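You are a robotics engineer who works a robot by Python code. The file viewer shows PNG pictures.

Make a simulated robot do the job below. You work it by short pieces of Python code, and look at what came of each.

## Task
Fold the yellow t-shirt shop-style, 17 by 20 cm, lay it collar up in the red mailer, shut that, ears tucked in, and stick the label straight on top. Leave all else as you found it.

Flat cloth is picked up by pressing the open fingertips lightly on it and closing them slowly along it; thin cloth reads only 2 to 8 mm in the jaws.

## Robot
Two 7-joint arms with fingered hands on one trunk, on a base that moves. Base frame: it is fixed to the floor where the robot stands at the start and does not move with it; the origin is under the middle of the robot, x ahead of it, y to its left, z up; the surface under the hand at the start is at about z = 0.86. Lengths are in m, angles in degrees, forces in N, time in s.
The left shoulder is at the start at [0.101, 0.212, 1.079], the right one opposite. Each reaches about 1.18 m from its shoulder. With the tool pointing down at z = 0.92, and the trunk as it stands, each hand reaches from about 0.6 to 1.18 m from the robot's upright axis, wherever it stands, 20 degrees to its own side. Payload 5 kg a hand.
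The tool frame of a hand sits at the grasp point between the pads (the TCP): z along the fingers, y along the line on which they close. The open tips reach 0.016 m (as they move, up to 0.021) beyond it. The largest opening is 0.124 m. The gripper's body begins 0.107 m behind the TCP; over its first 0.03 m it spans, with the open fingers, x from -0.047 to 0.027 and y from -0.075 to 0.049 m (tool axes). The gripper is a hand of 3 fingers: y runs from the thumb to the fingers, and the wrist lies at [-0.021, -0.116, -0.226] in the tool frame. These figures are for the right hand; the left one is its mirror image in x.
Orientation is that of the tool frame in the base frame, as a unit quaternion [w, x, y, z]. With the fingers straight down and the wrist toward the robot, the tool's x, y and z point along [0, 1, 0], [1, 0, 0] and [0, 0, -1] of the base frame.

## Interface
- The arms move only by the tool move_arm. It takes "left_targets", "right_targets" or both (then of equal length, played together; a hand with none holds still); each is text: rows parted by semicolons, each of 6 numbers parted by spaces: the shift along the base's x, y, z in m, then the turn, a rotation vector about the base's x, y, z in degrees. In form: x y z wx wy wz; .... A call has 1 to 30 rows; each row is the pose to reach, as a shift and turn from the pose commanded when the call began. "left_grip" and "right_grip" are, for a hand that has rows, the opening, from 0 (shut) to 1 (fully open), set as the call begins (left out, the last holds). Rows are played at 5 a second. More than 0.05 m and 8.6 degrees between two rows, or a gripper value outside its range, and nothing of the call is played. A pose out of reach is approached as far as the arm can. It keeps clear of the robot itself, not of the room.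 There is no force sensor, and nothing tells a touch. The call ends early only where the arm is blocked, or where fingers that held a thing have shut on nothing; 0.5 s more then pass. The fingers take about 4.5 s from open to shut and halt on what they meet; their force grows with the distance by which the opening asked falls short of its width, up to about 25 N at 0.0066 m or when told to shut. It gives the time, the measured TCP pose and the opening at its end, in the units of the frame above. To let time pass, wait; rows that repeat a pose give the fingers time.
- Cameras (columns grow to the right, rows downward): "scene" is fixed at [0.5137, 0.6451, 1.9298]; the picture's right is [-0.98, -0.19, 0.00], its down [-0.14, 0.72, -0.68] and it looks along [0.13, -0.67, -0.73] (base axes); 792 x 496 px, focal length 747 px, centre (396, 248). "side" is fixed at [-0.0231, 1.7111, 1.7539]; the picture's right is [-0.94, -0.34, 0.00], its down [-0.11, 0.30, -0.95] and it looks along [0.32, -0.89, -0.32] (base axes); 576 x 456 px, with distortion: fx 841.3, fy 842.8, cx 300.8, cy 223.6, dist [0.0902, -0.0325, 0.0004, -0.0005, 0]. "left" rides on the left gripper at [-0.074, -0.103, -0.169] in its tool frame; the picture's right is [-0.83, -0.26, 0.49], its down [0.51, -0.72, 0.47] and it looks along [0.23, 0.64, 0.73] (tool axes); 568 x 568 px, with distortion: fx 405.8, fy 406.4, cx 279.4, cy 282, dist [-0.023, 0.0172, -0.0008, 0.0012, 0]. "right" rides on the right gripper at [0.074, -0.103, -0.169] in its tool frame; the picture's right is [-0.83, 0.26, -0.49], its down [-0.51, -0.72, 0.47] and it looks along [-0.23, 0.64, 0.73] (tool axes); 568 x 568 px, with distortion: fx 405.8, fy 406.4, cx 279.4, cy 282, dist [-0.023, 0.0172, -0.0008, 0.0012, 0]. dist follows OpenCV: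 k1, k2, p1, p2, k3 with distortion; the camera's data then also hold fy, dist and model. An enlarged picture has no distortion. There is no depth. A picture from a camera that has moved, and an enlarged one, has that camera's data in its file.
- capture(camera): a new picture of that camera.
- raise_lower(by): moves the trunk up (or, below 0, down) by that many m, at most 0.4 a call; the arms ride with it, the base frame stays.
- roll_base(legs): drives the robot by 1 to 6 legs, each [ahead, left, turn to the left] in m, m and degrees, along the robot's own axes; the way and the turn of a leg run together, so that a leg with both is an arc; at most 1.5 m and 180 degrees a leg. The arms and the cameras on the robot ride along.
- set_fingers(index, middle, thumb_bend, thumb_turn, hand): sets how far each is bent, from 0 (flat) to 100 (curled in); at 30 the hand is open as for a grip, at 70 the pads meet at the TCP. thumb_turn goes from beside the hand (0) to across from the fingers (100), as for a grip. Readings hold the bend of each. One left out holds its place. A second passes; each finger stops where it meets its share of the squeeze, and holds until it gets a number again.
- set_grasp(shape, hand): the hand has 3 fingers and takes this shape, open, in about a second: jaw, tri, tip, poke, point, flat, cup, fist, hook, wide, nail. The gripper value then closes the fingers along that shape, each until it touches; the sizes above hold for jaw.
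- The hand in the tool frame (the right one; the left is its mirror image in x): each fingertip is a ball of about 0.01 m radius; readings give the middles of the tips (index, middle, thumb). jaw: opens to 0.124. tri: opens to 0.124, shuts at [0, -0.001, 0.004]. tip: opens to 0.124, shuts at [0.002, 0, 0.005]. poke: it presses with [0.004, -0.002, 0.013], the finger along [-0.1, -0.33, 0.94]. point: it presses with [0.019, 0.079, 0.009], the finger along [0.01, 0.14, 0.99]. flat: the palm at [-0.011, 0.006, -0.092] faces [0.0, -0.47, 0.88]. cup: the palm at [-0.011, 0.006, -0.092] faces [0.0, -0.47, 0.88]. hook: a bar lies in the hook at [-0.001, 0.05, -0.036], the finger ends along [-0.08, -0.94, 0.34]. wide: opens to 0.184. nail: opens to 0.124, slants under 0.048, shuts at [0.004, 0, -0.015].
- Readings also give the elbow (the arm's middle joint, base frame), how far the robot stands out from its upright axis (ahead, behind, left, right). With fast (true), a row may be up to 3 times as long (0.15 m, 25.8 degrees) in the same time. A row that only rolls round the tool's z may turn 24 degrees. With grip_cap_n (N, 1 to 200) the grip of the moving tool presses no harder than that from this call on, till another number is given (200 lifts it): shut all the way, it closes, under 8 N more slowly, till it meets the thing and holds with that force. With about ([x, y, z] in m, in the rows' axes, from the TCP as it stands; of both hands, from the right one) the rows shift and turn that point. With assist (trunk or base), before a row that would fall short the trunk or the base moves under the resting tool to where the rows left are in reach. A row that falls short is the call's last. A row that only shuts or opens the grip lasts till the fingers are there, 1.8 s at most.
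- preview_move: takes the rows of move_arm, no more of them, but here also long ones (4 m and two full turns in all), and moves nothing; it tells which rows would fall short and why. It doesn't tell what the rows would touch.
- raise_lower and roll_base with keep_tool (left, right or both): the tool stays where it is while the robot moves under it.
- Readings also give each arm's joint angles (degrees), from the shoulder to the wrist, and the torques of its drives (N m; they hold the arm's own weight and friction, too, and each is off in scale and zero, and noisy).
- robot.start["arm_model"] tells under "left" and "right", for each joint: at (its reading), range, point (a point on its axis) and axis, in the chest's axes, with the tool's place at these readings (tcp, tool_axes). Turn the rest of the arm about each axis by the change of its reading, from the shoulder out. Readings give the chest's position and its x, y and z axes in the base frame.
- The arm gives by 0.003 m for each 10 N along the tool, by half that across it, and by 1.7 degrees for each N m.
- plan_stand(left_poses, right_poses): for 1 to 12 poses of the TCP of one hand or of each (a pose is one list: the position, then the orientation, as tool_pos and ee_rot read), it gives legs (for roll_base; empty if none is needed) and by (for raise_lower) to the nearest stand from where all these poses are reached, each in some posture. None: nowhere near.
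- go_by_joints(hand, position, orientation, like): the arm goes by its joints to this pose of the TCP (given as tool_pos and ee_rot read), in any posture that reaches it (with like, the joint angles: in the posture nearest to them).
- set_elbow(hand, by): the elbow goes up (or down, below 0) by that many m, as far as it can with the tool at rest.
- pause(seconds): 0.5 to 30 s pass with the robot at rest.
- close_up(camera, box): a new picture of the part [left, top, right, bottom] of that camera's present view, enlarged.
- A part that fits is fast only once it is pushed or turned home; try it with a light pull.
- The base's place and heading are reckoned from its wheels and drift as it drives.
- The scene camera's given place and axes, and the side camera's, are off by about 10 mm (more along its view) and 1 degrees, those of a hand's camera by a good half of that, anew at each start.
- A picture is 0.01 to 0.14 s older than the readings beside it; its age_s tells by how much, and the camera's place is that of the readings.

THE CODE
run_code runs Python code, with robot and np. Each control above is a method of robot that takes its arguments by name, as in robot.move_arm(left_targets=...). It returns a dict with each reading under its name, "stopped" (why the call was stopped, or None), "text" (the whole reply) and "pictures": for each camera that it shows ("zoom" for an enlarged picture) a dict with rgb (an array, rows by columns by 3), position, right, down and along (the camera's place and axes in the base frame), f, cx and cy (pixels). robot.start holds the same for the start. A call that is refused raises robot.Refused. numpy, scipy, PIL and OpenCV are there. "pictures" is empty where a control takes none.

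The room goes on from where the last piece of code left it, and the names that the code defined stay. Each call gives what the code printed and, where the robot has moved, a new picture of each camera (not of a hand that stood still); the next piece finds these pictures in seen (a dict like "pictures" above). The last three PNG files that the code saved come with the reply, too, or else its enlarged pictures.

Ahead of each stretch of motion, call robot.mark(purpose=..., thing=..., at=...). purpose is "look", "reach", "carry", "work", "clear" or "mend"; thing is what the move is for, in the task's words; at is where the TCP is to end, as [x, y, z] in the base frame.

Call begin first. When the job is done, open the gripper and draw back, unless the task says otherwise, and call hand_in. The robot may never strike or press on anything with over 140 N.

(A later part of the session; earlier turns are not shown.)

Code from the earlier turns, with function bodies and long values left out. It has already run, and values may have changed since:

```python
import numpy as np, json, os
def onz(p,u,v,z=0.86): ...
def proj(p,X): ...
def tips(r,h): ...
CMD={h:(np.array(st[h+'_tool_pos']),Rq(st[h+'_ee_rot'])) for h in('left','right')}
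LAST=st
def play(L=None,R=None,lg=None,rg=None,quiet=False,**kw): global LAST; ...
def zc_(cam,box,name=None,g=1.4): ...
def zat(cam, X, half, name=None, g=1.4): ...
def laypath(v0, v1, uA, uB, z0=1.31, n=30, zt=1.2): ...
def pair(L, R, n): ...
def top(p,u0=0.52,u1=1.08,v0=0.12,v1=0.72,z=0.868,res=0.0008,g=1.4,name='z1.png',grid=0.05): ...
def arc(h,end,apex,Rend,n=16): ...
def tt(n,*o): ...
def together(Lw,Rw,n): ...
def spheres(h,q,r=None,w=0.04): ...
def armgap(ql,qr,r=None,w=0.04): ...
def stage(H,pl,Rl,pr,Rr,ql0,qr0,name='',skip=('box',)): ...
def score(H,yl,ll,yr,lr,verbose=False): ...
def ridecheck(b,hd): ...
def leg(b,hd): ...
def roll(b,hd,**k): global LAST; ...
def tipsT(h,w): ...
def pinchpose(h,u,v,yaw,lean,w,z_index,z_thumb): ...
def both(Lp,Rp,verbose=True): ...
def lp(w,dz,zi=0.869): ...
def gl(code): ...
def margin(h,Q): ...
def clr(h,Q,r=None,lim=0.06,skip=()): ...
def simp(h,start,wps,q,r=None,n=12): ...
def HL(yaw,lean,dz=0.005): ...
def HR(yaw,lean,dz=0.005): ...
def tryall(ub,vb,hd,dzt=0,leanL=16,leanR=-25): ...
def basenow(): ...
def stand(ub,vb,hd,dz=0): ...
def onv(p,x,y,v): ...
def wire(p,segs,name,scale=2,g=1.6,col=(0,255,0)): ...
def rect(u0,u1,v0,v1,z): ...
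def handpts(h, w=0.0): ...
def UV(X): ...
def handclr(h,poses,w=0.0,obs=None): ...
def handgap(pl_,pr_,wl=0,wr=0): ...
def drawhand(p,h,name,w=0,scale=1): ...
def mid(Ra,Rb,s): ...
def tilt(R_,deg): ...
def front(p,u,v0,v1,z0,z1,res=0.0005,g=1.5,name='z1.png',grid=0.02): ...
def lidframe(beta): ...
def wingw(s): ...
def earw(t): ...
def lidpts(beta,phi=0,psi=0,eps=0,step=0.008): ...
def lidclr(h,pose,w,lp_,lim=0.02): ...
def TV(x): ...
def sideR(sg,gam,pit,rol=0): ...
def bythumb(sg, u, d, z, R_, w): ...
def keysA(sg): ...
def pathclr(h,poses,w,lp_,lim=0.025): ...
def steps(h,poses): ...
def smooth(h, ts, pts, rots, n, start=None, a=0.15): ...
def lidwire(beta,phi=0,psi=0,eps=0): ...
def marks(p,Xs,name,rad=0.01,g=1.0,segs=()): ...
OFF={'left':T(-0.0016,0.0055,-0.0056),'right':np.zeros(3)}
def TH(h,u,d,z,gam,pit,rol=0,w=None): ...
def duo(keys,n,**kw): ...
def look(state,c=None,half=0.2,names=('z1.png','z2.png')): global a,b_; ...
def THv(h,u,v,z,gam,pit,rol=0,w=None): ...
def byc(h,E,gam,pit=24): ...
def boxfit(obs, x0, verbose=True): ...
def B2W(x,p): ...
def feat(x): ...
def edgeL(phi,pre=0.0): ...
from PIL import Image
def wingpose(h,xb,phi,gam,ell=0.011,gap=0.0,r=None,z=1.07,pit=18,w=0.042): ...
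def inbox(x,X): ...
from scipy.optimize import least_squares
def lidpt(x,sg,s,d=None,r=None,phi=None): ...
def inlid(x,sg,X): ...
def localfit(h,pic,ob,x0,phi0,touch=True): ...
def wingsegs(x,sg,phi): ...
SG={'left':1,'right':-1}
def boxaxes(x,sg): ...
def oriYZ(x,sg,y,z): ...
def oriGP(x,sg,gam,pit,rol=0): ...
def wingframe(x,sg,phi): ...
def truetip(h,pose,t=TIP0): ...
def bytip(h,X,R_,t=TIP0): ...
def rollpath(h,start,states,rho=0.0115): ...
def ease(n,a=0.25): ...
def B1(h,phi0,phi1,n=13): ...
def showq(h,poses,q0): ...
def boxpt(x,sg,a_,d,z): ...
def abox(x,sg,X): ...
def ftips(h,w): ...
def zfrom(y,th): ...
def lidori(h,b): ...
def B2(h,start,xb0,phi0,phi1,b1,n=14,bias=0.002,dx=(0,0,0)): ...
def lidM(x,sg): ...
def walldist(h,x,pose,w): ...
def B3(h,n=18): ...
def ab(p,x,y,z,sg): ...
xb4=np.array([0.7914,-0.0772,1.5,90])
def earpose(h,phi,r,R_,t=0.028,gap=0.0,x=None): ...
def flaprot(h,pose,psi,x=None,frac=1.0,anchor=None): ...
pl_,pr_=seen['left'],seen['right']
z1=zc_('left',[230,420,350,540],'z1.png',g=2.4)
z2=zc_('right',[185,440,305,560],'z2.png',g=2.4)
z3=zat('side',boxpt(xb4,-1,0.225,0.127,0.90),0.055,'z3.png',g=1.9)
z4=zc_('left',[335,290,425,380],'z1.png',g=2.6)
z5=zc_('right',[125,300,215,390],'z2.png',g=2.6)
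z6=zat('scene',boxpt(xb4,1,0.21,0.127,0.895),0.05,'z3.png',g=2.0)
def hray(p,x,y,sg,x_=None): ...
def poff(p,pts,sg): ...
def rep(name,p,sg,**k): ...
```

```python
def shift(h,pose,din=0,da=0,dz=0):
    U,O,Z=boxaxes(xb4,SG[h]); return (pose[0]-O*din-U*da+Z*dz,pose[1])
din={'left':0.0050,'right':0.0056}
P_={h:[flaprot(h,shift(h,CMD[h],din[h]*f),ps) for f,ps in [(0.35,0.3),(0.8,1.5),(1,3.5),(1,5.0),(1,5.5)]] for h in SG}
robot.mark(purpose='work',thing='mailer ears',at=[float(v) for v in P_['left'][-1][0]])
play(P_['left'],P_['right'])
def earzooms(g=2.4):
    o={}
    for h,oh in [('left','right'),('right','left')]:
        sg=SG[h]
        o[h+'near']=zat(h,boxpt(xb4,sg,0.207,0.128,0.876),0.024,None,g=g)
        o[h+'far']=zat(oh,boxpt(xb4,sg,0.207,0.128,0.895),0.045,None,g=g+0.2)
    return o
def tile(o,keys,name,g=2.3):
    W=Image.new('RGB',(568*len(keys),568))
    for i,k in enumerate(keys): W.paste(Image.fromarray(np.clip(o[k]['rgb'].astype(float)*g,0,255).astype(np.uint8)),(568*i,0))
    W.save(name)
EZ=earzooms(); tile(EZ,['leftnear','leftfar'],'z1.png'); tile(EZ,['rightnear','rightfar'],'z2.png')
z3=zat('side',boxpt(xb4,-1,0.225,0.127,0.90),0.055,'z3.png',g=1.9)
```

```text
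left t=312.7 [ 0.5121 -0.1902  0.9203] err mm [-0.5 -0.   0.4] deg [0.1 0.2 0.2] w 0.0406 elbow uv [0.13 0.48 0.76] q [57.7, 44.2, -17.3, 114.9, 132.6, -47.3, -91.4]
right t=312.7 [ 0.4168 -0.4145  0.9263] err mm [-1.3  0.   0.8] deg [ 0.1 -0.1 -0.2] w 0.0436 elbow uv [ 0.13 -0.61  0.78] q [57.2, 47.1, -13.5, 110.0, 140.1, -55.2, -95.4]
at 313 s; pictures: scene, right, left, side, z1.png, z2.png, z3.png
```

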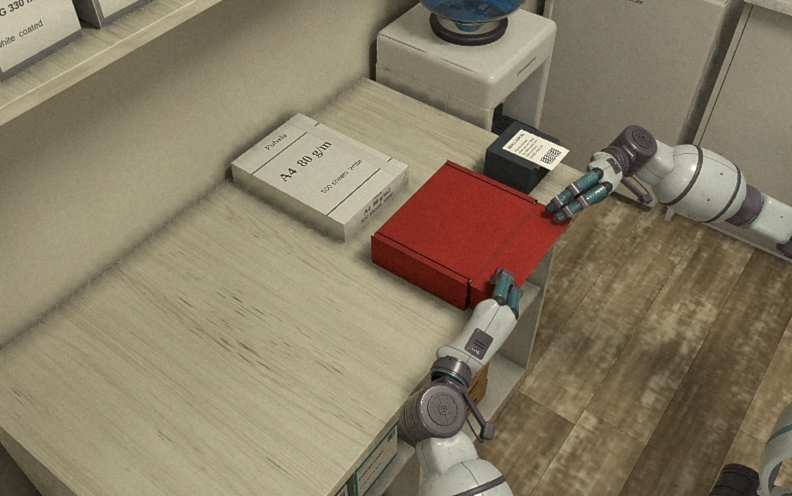

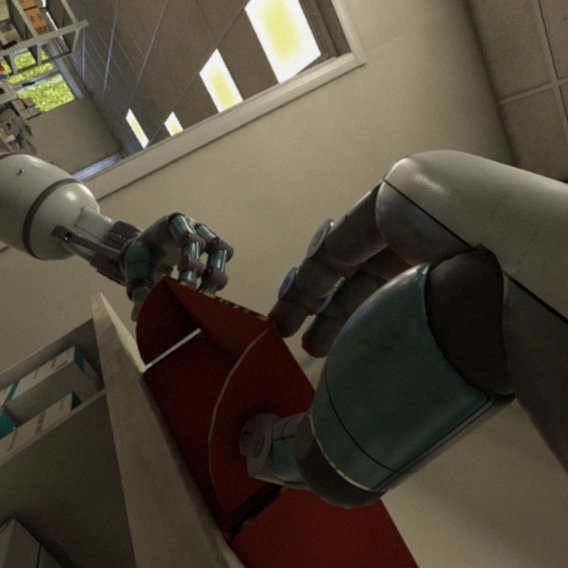

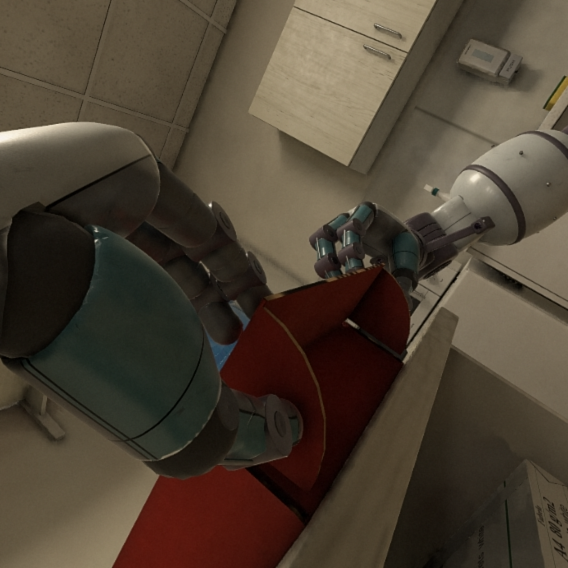

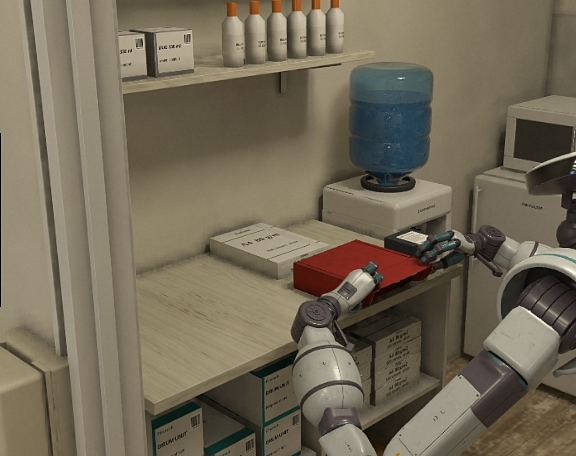

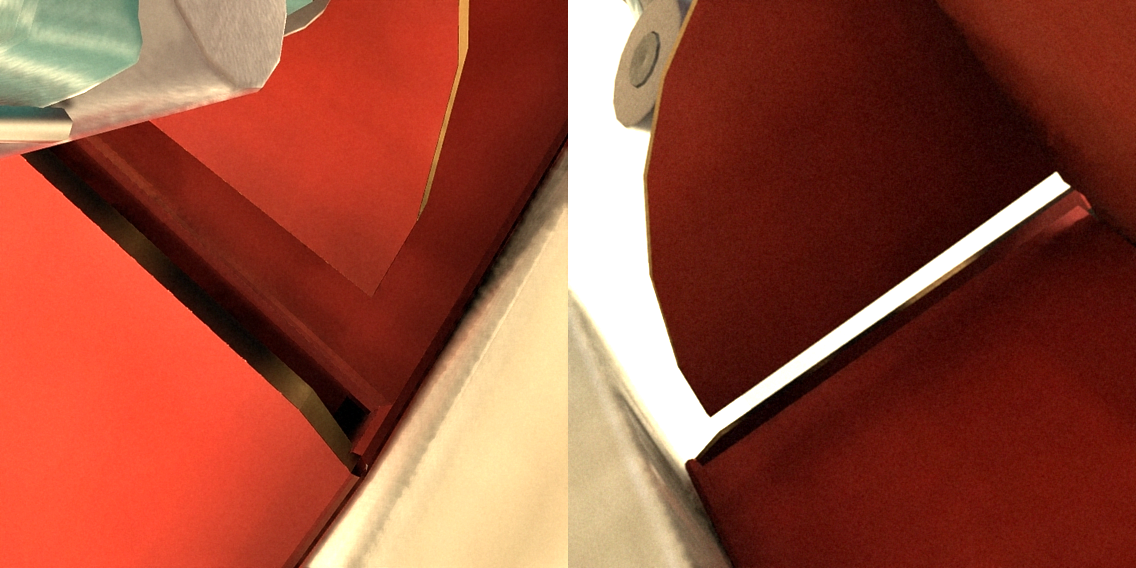

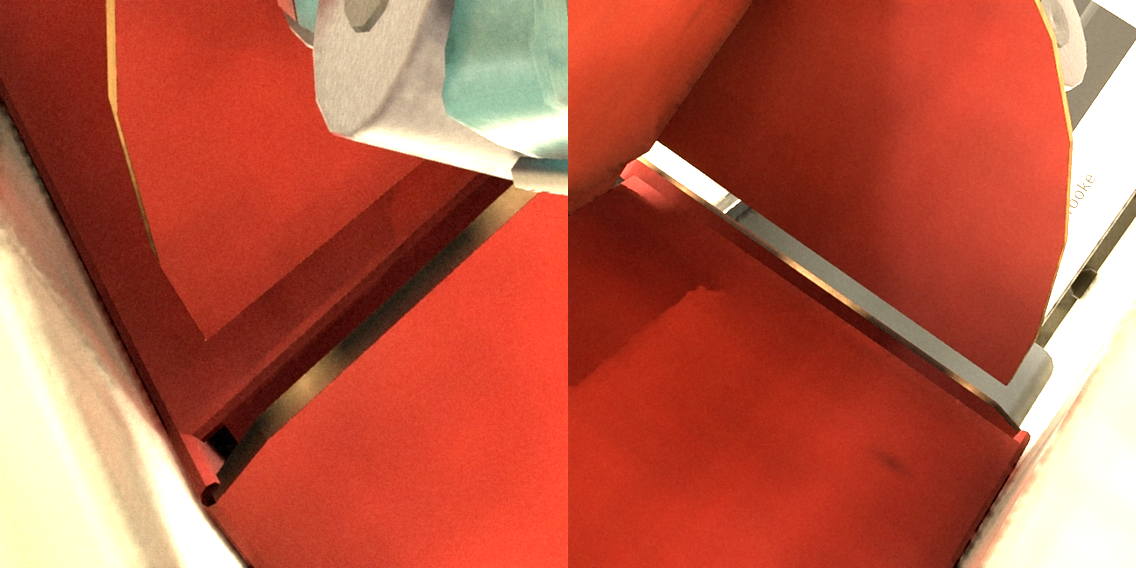

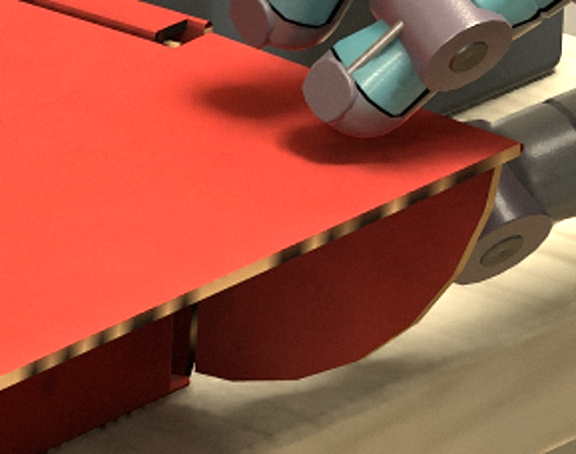

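```python
def tipfit(sg,near,far,wn,en,wf,ef,th=3.0):
    A=[];b=[]
    for p,w,e,s in [(near,wn,en,1),(far,wf,ef,-1)]:
        pw=poff(p,w,sg); pe=poff(p,[e],sg)[0]
        wv=np.interp(pe[2],[q[2] for q in pw][::-1],[q[1] for q in pw][::-1])
        n=pe[0]; A.append(n); b.append((pe[1]-wv)*1000-n[1]*s*th/2)
    r=np.linalg.solve(np.array(A),np.array(b)); print('tip da %.1f dd %.1f'%tuple(r),'wall',np.round([poff(near,wn,sg)[-1][1]*1000,poff(far,wf,sg)[-1][1]*1000],1),'z %.3f'%pe[2]); return r
tipfit(1,EZ['leftnear'],EZ['leftfar'],[(22,155),(300,412)],(374,296),[(1071-568,186),(719-568,431)],(710-568,417))
tipfit(-1,EZ['rightnear'],EZ['rightfar'],[(535,195),(273,437)],(206,340),[(643-568,157),(995-568,401)],(1008-568,385))
rep('Ln',EZ['leftnear'],1,wout=[(22,155),(300,412)],win=[(55,145),(312,392)],f1=[(88,140),(350,395)],f2=[(98,135),(370,408)])
rep('Rn',EZ['rightnear'],-1,wout=[(535,195),(273,437)],win=[(512,183),(258,420)],f1=[(478,175),(205,437)],f2=[(465,172),(185,435)])
for h in SG: print(h,[np.round(abox(xb4,SG[h],X),4) for X in tips(LAST,h)-OFF[h]])
```

```text
tip da 6.8 dd -10.2 wall [-2.5 -4.9] z 0.866
tip da 6.6 dd -8.0 wall [-4.1 -0.3] z 0.868
Ln
    wout [([0.74, -0.68], np.float64(-2.3), np.float64(0.9)), ([0.74, -0.68], np.float64(-2.5), np.float64(0.869))]
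    win [([0.74, -0.67], np.float64(0.2), np.float64(0.899)), ([0.74, -0.67], np.float64(-0.7), np.float64(0.87))]
    f1 [([0.75, -0.66], np.float64(2.3), np.float64(0.897)), ([0.75, -0.67], np.float64(1.1), np.float64(0.867))]
    f2 [([0.75, -0.66], np.float64(3.1), np.float64(0.896)), ([0.75, -0.66], np.float64(1.4), np.float64(0.865))]
Rn
    wout [([0.74, -0.67], np.float64(-3.8), np.float64(0.897)), ([0.74, -0.67], np.float64(-4.1), np.float64(0.868))]
    win [([0.75, -0.67], np.float64(-1.8), np.float64(0.896)), ([0.74, -0.67], np.float64(-2.3), np.float64(0.868))]
    f1 [([0.75, -0.66], np.float64(0.6), np.float64(0.894)), ([0.75, -0.66], np.float64(-0.5), np.float64(0.864))]
    f2 [([0.76, -0.66], np.float64(1.5), np.float64(0.893)), ([0.75, -0.66], np.float64(0.6), np.float64(0.863))]
left [array([0.2559, 0.0964, 0.9452]), array([0.2349, 0.1016, 0.9556]), array([0.2315, 0.1336, 0.8977])]
right [array([0.2564, 0.0974, 0.9455]), array([0.2357, 0.1016, 0.9564]), array([0.2331, 0.1334, 0.8998])]
at 313 s; pictures: none, as the robot has not moved
```

```python
xb5=xb4+np.array([0.0022,0,0,0])
din={'left':-0.0011,'right':0.0}
P_={h:[flaprot(h,shift(h,CMD[h],din[h]*f,dz=-0.0005*f),ps,xb5) for f,ps in [(0.3,1.2),(0.7,3.8),(1,6.2),(1,7.5)]] for h in SG}
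play(P_['left'],P_['right'])
xb4=xb5
EZ=earzooms(); tile(EZ,['leftnear','leftfar'],'z1.png'); tile(EZ,['rightnear','rightfar'],'z2.png')
z3=zat('side',boxpt(xb4,-1,0.225,0.127,0.90),0.055,'z3.png',g=1.9)
```

```text
STOPPED: stopped in row 4 (left hand): the held thing left the tool; the commanded pose is now the measured one
left t=315.2 [ 0.5143 -0.1893  0.9165] err mm [-0.7  0.7  1.8] deg [0.1 0.3 0.2] w 0.0432 elbow uv [0.13 0.47 0.75] q [56.0, 41.7, -14.9, 114.3, 132.0, -50.2, -98.9]
right t=315.2 [ 0.4192 -0.4151  0.9208] err mm [-0.8  0.2  0.5] deg [-0.   0.2 -0.2] w 0.0436 elbow uv [ 0.13 -0.6   0.77] q [56.3, 45.2, -12.2, 109.3, 139.6, -57.6, -102.8]
at 315 s; pictures: scene, right, left, side, z1.png, z2.png, z3.png
```

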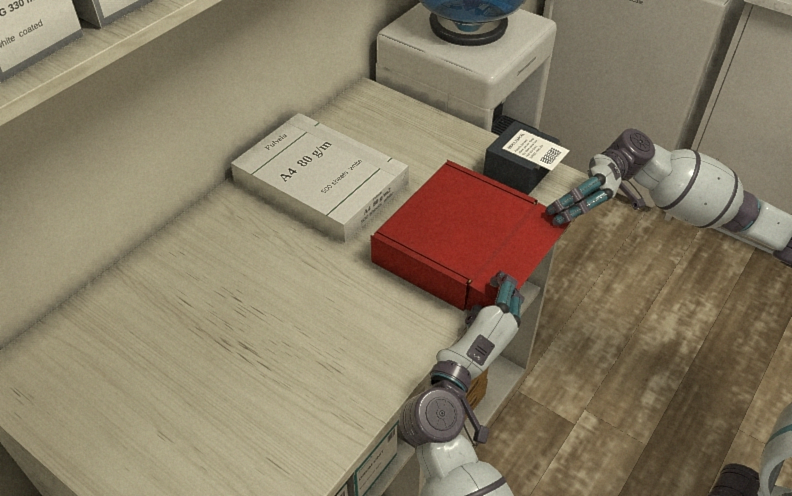

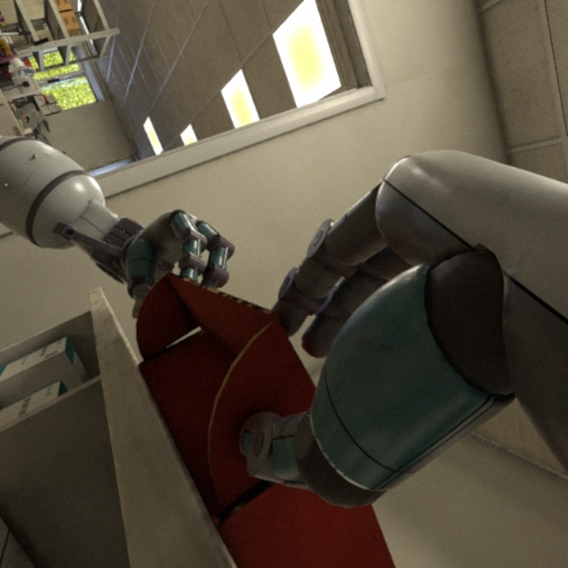

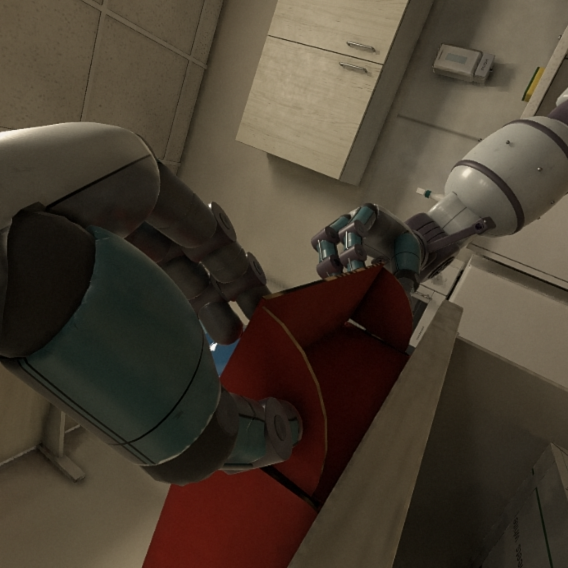

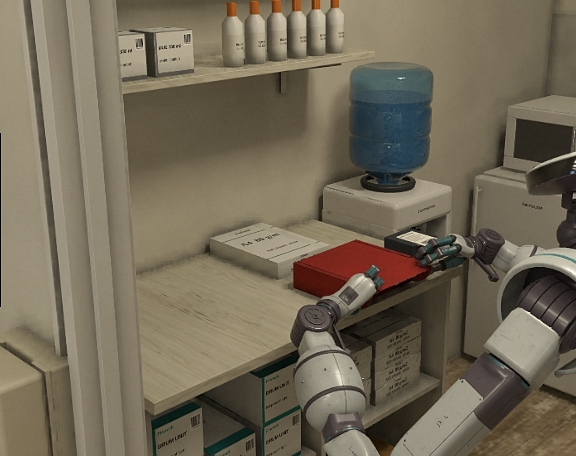

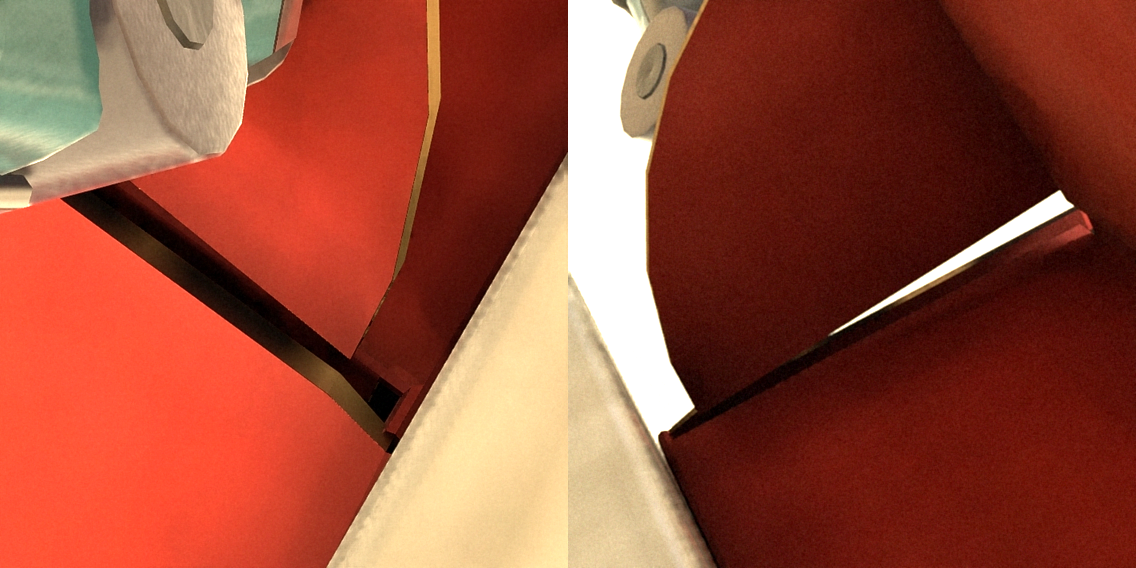

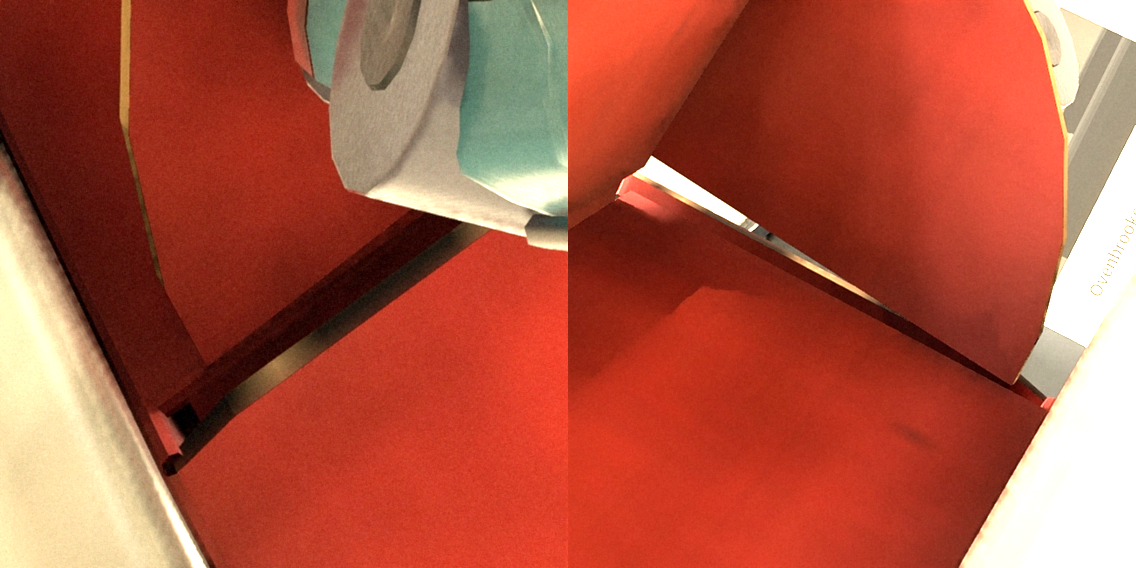

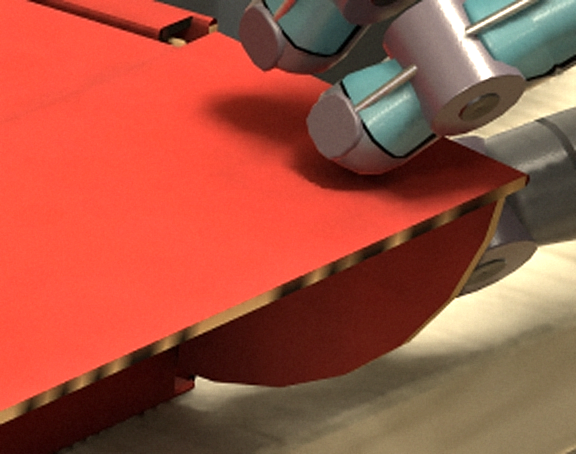

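```python
print(LAST['text'][:700])
for h in SG: print(h,CMD[h][0],P_[h][-1][0],LAST[h+'_tool_pos'],LAST[h+'_fingertips'],LAST[h+'_bend'])
tipfit(1,EZ['leftnear'],EZ['leftfar'],[(62,200),(322,388)],(352,360),[(1073-568,207),(700-568,412)],(696-568,410))
tipfit(-1,EZ['rightnear'],EZ['rightfar'],[(487,228),(236,415)],(207,366),[(638-568,173),(890-568,311)],(1013-568,385))
for h in SG: print(h,[np.round(abox(xb4,SG[h],X),4) for X in tips(LAST,h)-OFF[h]])
q1=zat('right',boxpt(xb4,1,0.204,0.126,0.868),0.015,None); q2=zat('left',boxpt(xb4,-1,0.204,0.126,0.868),0.015,None)
q3=zat('left',boxpt(xb4,1,0.204,0.126,0.868),0.012,None); q4=zat('right',boxpt(xb4,-1,0.204,0.126,0.868),0.012,None)
tile({'a':q3,'b':q1},'ab','z1.png',g=3.6); tile({'a':q4,'b':q2},'ab','z2.png',g=3.2)
```

```text
time: 315.2
left_tool_pos: [0.5143, -0.1893, 0.9165]
left_ee_rot: [0.534, 0.793, -0.211, 0.204]
left_width: 0.0432
left_shape: jaw
left_bend: [57.0, 56.0, 55.0, 100.0]
left_fingertips: [[-0.0077, 0.0304, 0.0046], [0.0155, 0.0312, 0.0054], [0.0001, -0.0334, 0.0037]]
left_joint angles: [56.0, 41.7, -14.9, 114.3, 132.0, -50.2, -98.9]
left_joint torques: [25.3, 17.82, 11.33, 10.21, 1.26, 0.63, 0.42]
left_elbow: [0.3141, 0.3731, 0.7471]
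right_tool_pos: [0.4192, -0.4151, 0.9208]
right_ee_rot: [0.398, 0.117, 0.812, 0.409]
right_width: 0.0436
right_shape: jaw
right_bend: [57.0, 56.0, 55.0, 100.0]
right_fingertips: [[0.0081, 0.0306, 0.0044], [-0.0157, 0.0313, 0.0051], [0.0002, -0.0316, 0.0026]]
right
left [ 0.515  -0.19    0.9147] [ 0.515  -0.19    0.9147] [0.5143, -0.1893, 0.9165] [[-0.0077, 0.0304, 0.0046], [0.0155, 0.0312, 0.0054], [0.0001, -0.0334, 0.0037]] [57.0, 56.0, 55.0, 100.0]
right [ 0.42   -0.4153  0.9203] [ 0.42   -0.4153  0.9203] [0.4192, -0.4151, 0.9208] [[0.0081, 0.0306, 0.0044], [-0.0157, 0.0313, 0.0051], [0.0002, -0.0316, 0.0026]] [57.0, 56.0, 55.0, 100.0]
tip da 2.3 dd -3.7 wall [-0.9 -4.4] z 0.865
tip da 1.3 dd -6.9 wall [-2.   1.4] z 0.867
left [array([0.258 , 0.0994, 0.9394]), array([0.2392, 0.1034, 0.9525]), array([0.2283, 0.1357, 0.8955])]
right [array([0.2585, 0.0968, 0.938 ]), array([0.2393, 0.101 , 0.9514]), array([0.2296, 0.1331, 0.8958])]
at 315 s; pictures: z1.png, z2.png
```

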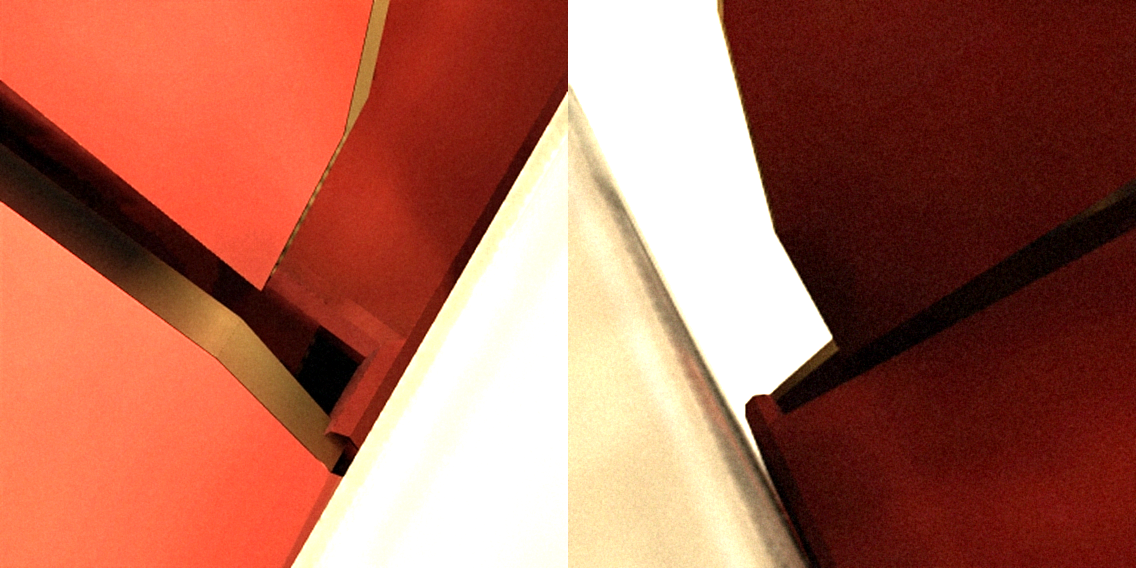

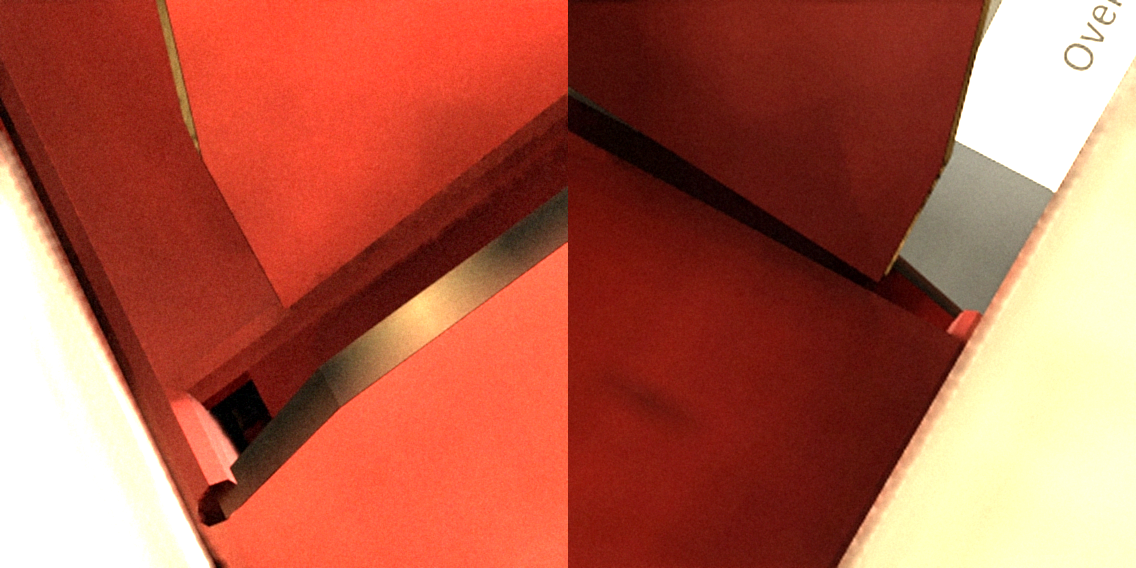

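```python
sched=[(0.3,0.0009,0.0),(2.0,0.0010,0.0),(4.0,0.0006,-0.0005),(6.0,0.0001,-0.0010),(8.0,-0.0003,-0.0014)]
P_={h:[flaprot(h,shift(h,CMD[h],s[1 if h=='left' else 2],dz=(-0.001 if h=='left' else 0)*min(1,s[0]/4)),s[0]) for s in sched] for h in SG}
play(P_['left'],P_['right'])
EZ=earzooms(); tile(EZ,['leftnear','leftfar'],'z1.png',g=2.8); tile(EZ,['rightnear','rightfar'],'z2.png',g=2.6)
z3=zat('side',boxpt(xb4,-1,0.225,0.127,0.90),0.055,'z3.png',g=1.9)
```

```text
left t=316.8 [ 0.5172 -0.1901  0.9116] err mm [-0.6  0.8  2.5] deg [-0.2  0.4  0.1] w 0.0429 elbow uv [0.13 0.45 0.73] q [54.7, 38.6, -12.7, 113.2, 131.4, -53.8, -107.2]
right t=316.8 [ 0.4212 -0.4178  0.9162] err mm [-0.8 -0.1  0.5] deg [-0.   0.2 -0.3] w 0.0442 elbow uv [ 0.13 -0.58  0.75] q [55.2, 42.4, -10.0, 108.3, 138.5, -60.9, -110.4]
at 317 s; pictures: scene, right, left, side, z1.png, z2.png, z3.png
```

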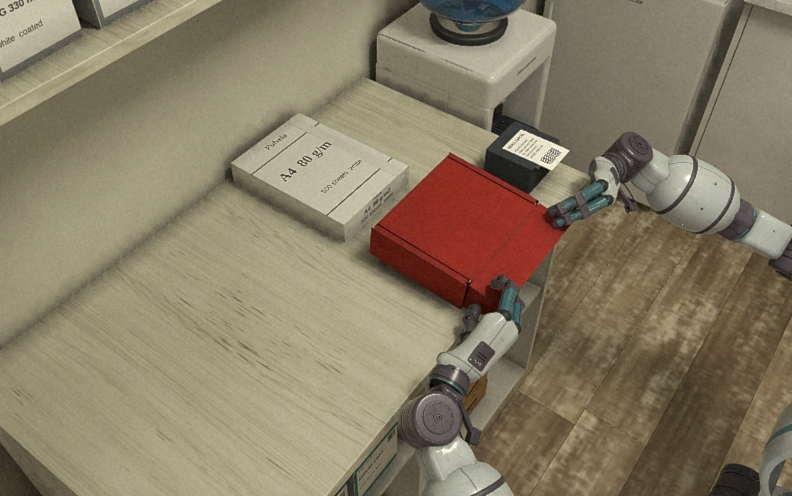

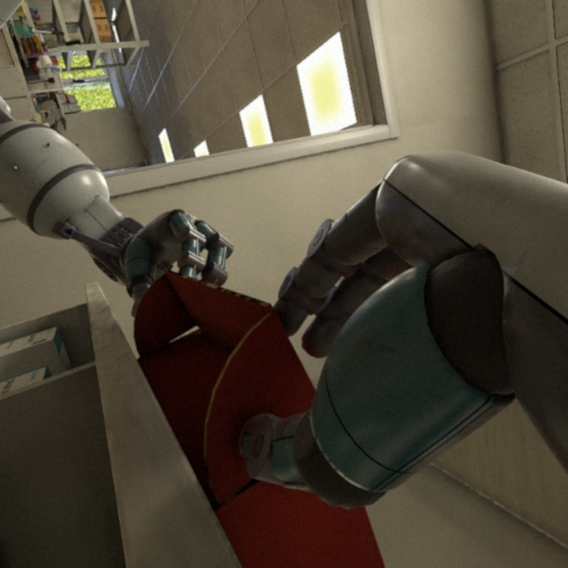

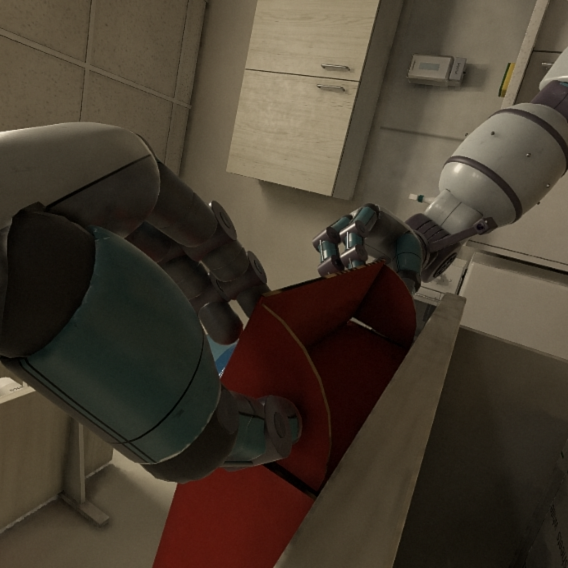

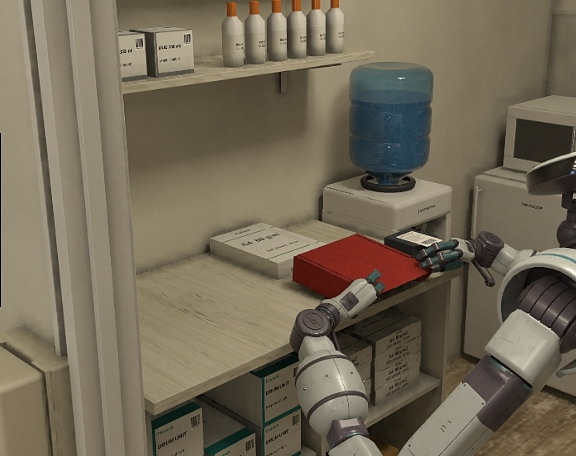

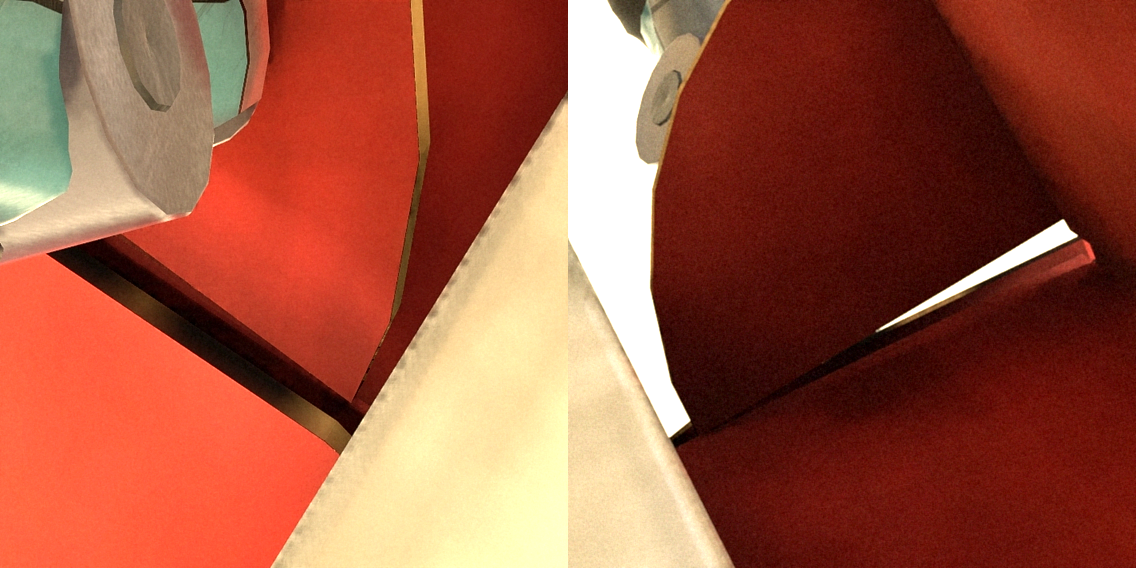

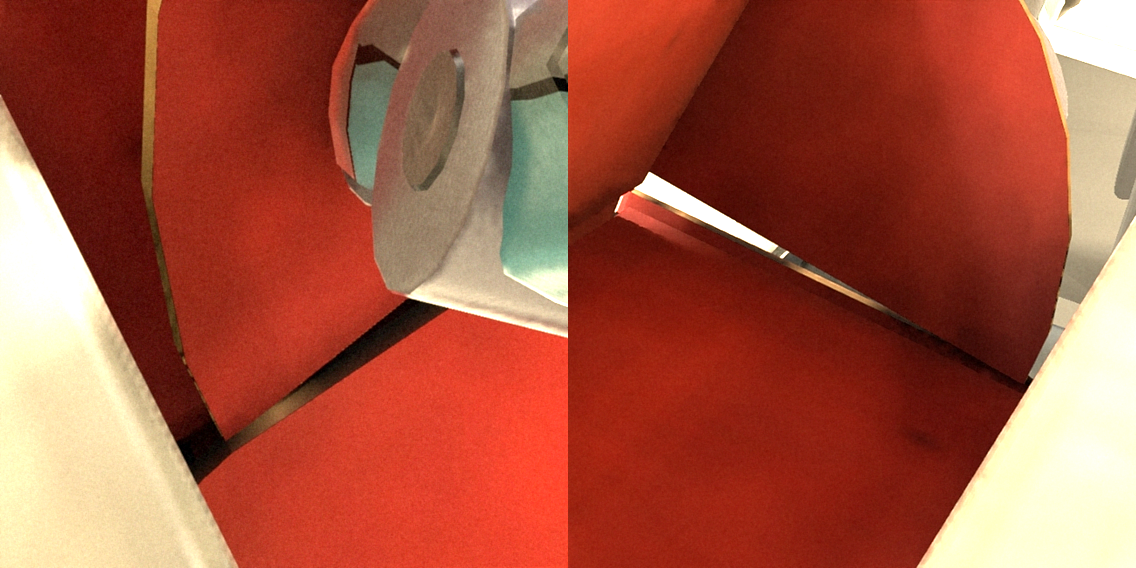

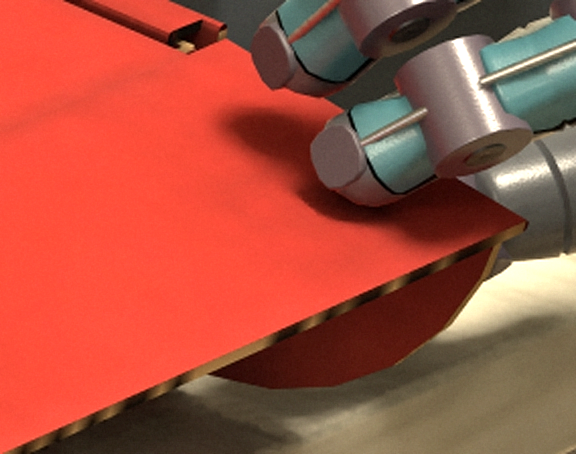

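```python
P_={'right':[shift('right',CMD['right'],d) for d in [0.0008,0.0015,0.0021]]}
play(None,P_['right'])
EZ=earzooms(); tile(EZ,['leftnear','leftfar'],'z1.png',g=2.8); tile(EZ,['rightnear','rightfar'],'z2.png',g=2.6)
b_=zc_('side',[285,210,450,335],'z3.png')
```

```text
right t=318.0 [ 0.4211 -0.4161  0.9165] err mm [-1.8 -0.3  0.8] deg [ 0.1  0.2 -0.3] w 0.0376 elbow uv [ 0.13 -0.58  0.75] q [55.2, 42.4, -10.0, 108.5, 138.4, -60.7, -110.1]
at 318 s; pictures: scene, right, side, z1.png, z2.png, z3.png
```

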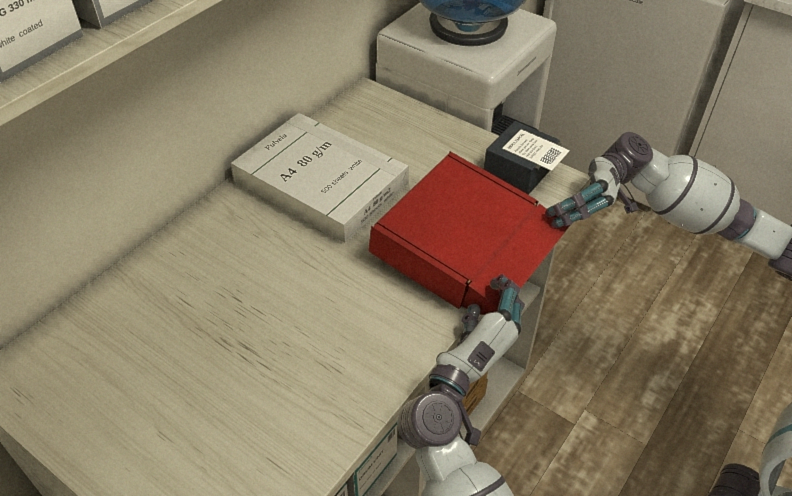

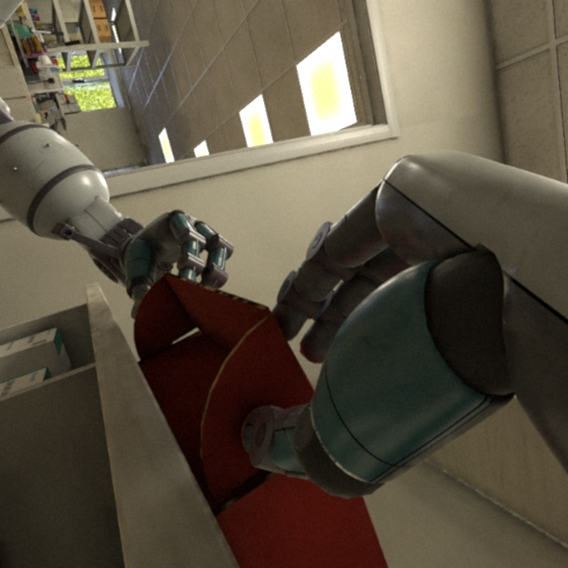

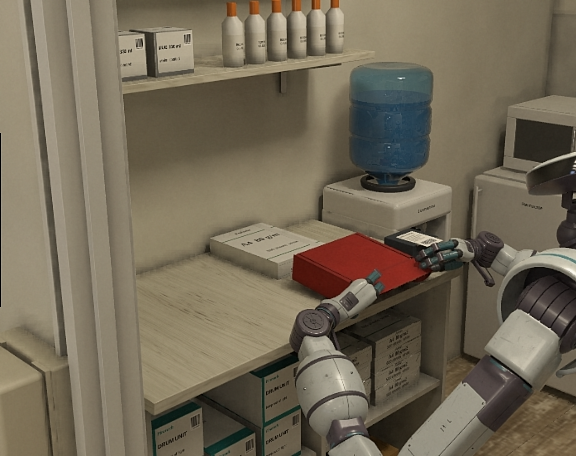

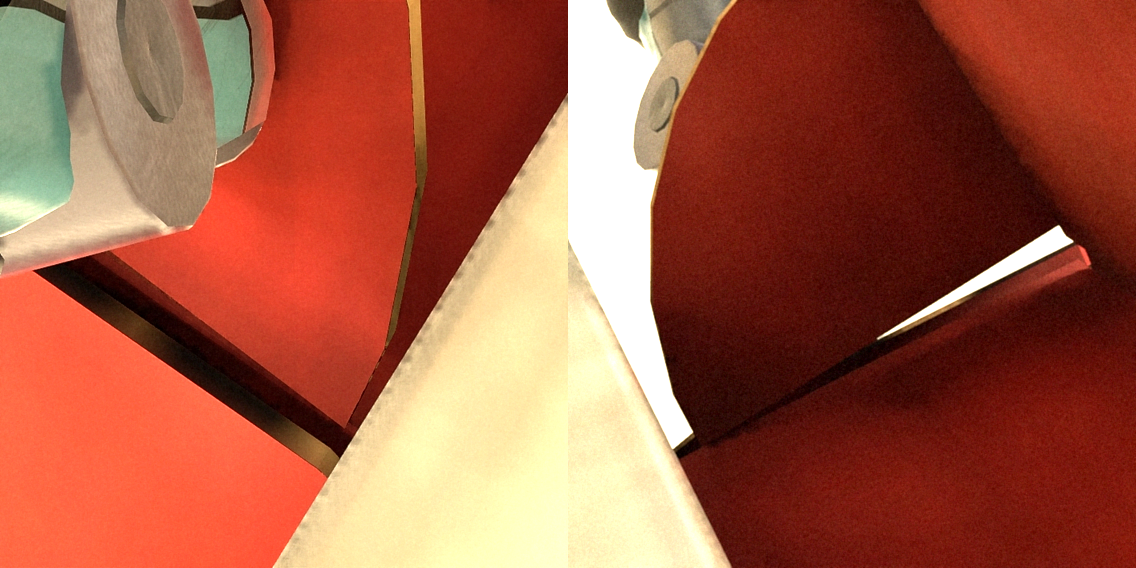

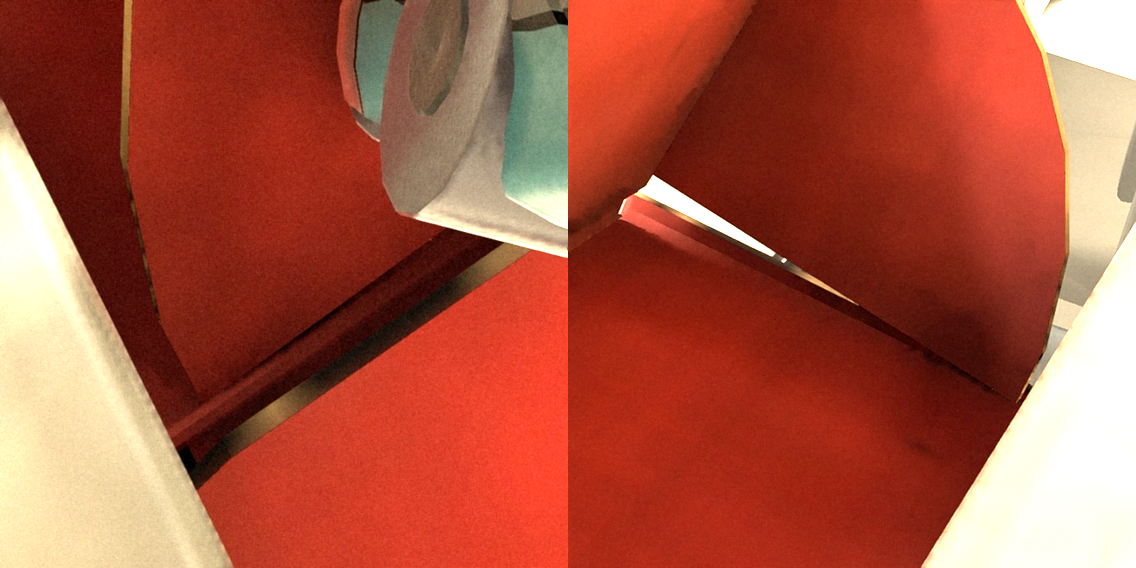

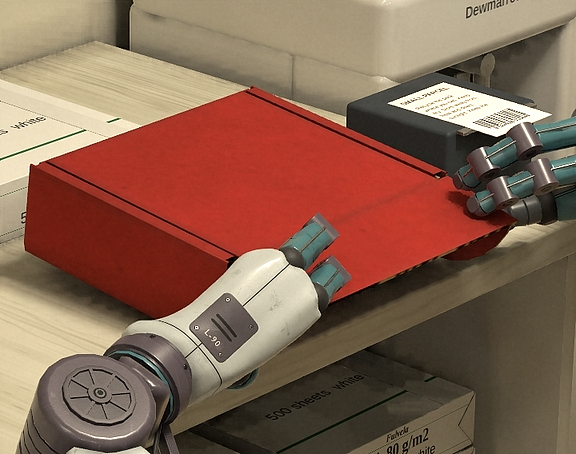

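```python
for h in SG: print(h,LAST[h+'_fingertips'],LAST[h+'_bend'],LAST[h+'_width'],LAST[h+'_joint torques'],[np.round(abox(xb4,SG[h],X),4) for X in tips(LAST,h)-OFF[h]])
a=zc_('scene',[360,135,600,325],'z1.png',g=1.6)
z6=zat('scene',boxpt(xb4,1,0.21,0.127,0.90),0.055,'z2.png',g=2.0)
z7=zat('side',boxpt(xb4,-1,0.225,0.127,0.90),0.06,'z3.png',g=1.9)
```

```text
left [[-0.0073, 0.0299, 0.0046], [0.0155, 0.0312, 0.0054], [-0.001, -0.0328, 0.0043]] [57.0, 56.0, 56.0, 100.0] 0.0422 [25.24, 17.25, 9.99, 10.46, 0.91, 0.41, 0.36] [array([0.2566, 0.1004, 0.9318]), array([0.2403, 0.1041, 0.9475]), array([0.2223, 0.1352, 0.892 ])]
right [[0.0082, 0.0274, 0.0046], [-0.0152, 0.0266, 0.0052], [-0.0001, -0.028, 0.0029]] [59.0, 59.0, 58.0, 100.0] 0.0376 [23.92, 16.83, 12.25, 9.4, 1.42, 0.94, 0.1] [array([0.257 , 0.0985, 0.929 ]), array([0.2394, 0.1035, 0.9437]), array([0.2255, 0.1312, 0.8961])]
at 318 s; pictures: z1.png, z2.png, z3.png
```

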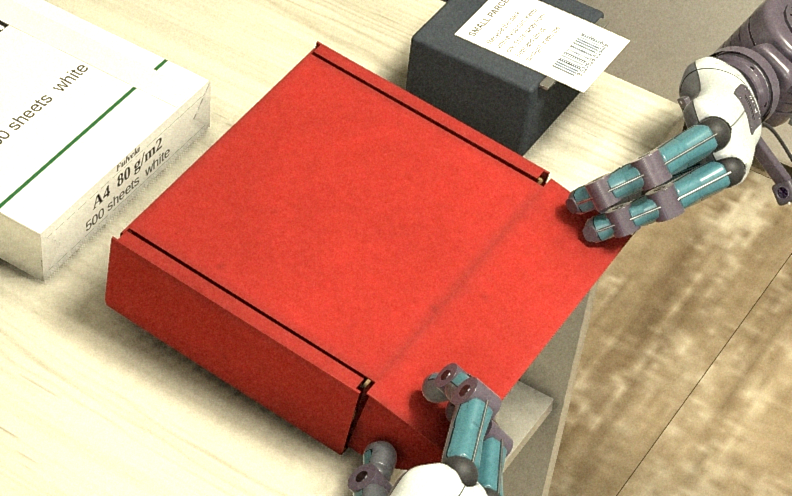

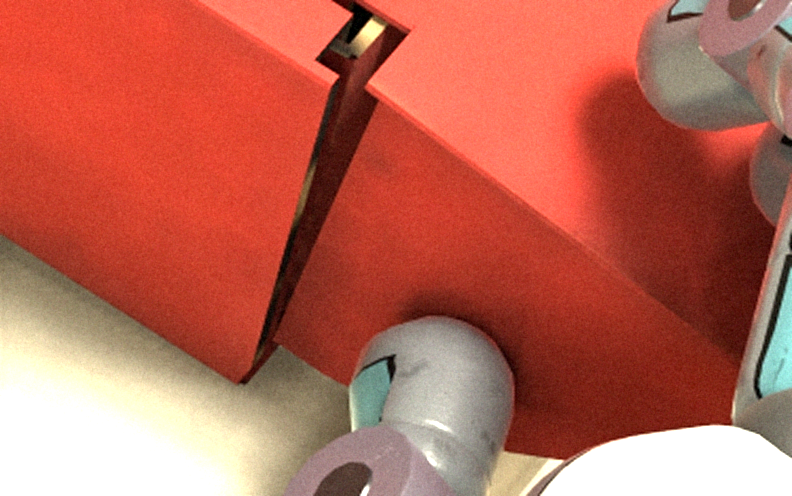

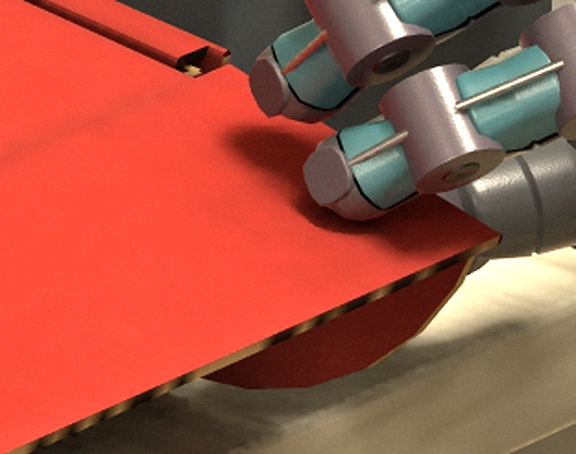

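```python
def tiltpt(z,a_,dv,zz):
    """z=(uh,vh,yaw,tilt): box tipped about its front bottom edge"""
    t=np.radians(z[3]); ra,rz=a_-0.2035,zz-0.861
    return B2W(z,(-(0.2035+ra*np.cos(t)+rz*np.sin(t)),dv,0.861-ra*np.sin(t)+rz*np.cos(t)))
def tiltfit(ob,z0):
    def res(z): return np.concatenate([(np.ravel(proj(p,tiltpt(z,*P)))[:2]-[x,y])/s for p,P,x,y,s in ob])
    r=least_squares(res,z0); print(np.round(r.x,4),np.round(r.fun,1)); return r.x
ob=[(a,(0.0,0.1305,0.937),112,240,1),(a,(0.0,0.1305,0.862),106,303,1),(a,(0.0,-0.1305,0.938),319,43,1),(a,(0.2035,-0.1305,0.938),550,173,1),(a,(0.2035,0.1305,0.861),344,455,1),(a,(0.2035,0.1305,0.937),361,389,1),
(b_,(0.0,0.1305,0.937),30,165,1),(b_,(0.0,0.1305,0.862),24,248,1),(b_,(0.0,-0.1305,0.938),251,87,1),(b_,(0.2035,-0.1305,0.938),447,172,1)]
ZT=tiltfit(ob,[0.794,-0.077,1.5,5])
print(np.round(abox(xb4,1,tiltpt(ZT,0.207,0.12,0.9385)),4),np.round(abox(xb4,-1,tiltpt(ZT,0.207,-0.12,0.9385)),4))
```

```text
[ 0.8059 -0.0788  0.5311  6.8667] [ 3.2 -1.   1.7  3.   0.3 -0.4 -2.3 -2.  -3.5  0.7 -2.   2.3  2.6 -0.8  1.4  2.2  1.5 -2.5 -2.2 -2.4]
[0.2019 0.1218 0.9375] [0.206  0.1182 0.9375]
at 318 s; pictures: none, as the robot has not moved
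```

```python
r=robot.set_fingers(thumb_bend=56.6,hand='right'); LAST=r
print(r['stopped'],r['right_fingertips'],r['right_bend'],r['right_tool_pos'],r['left_fingertips'])
EZ=earzooms(); tile(EZ,['leftnear','leftfar'],'z1.png',g=2.8); tile(EZ,['rightnear','rightfar'],'z2.png',g=2.6)
b_=zc_('side',[285,210,450,335],'z3.png')
```

```text
None [[0.0081, 0.0277, 0.0033], [-0.0152, 0.0266, 0.0052], [0.0022, -0.023, 0.0036]] [59.0, 59.0, 60.0, 100.0] [0.4217, -0.4159, 0.9162] [[-0.0096, 0.0302, 0.0048], [0.0155, 0.0312, 0.0054], [-0.001, -0.0328, 0.0043]]
at 320 s; pictures: scene, right, side, z1.png, z2.png, z3.png
```

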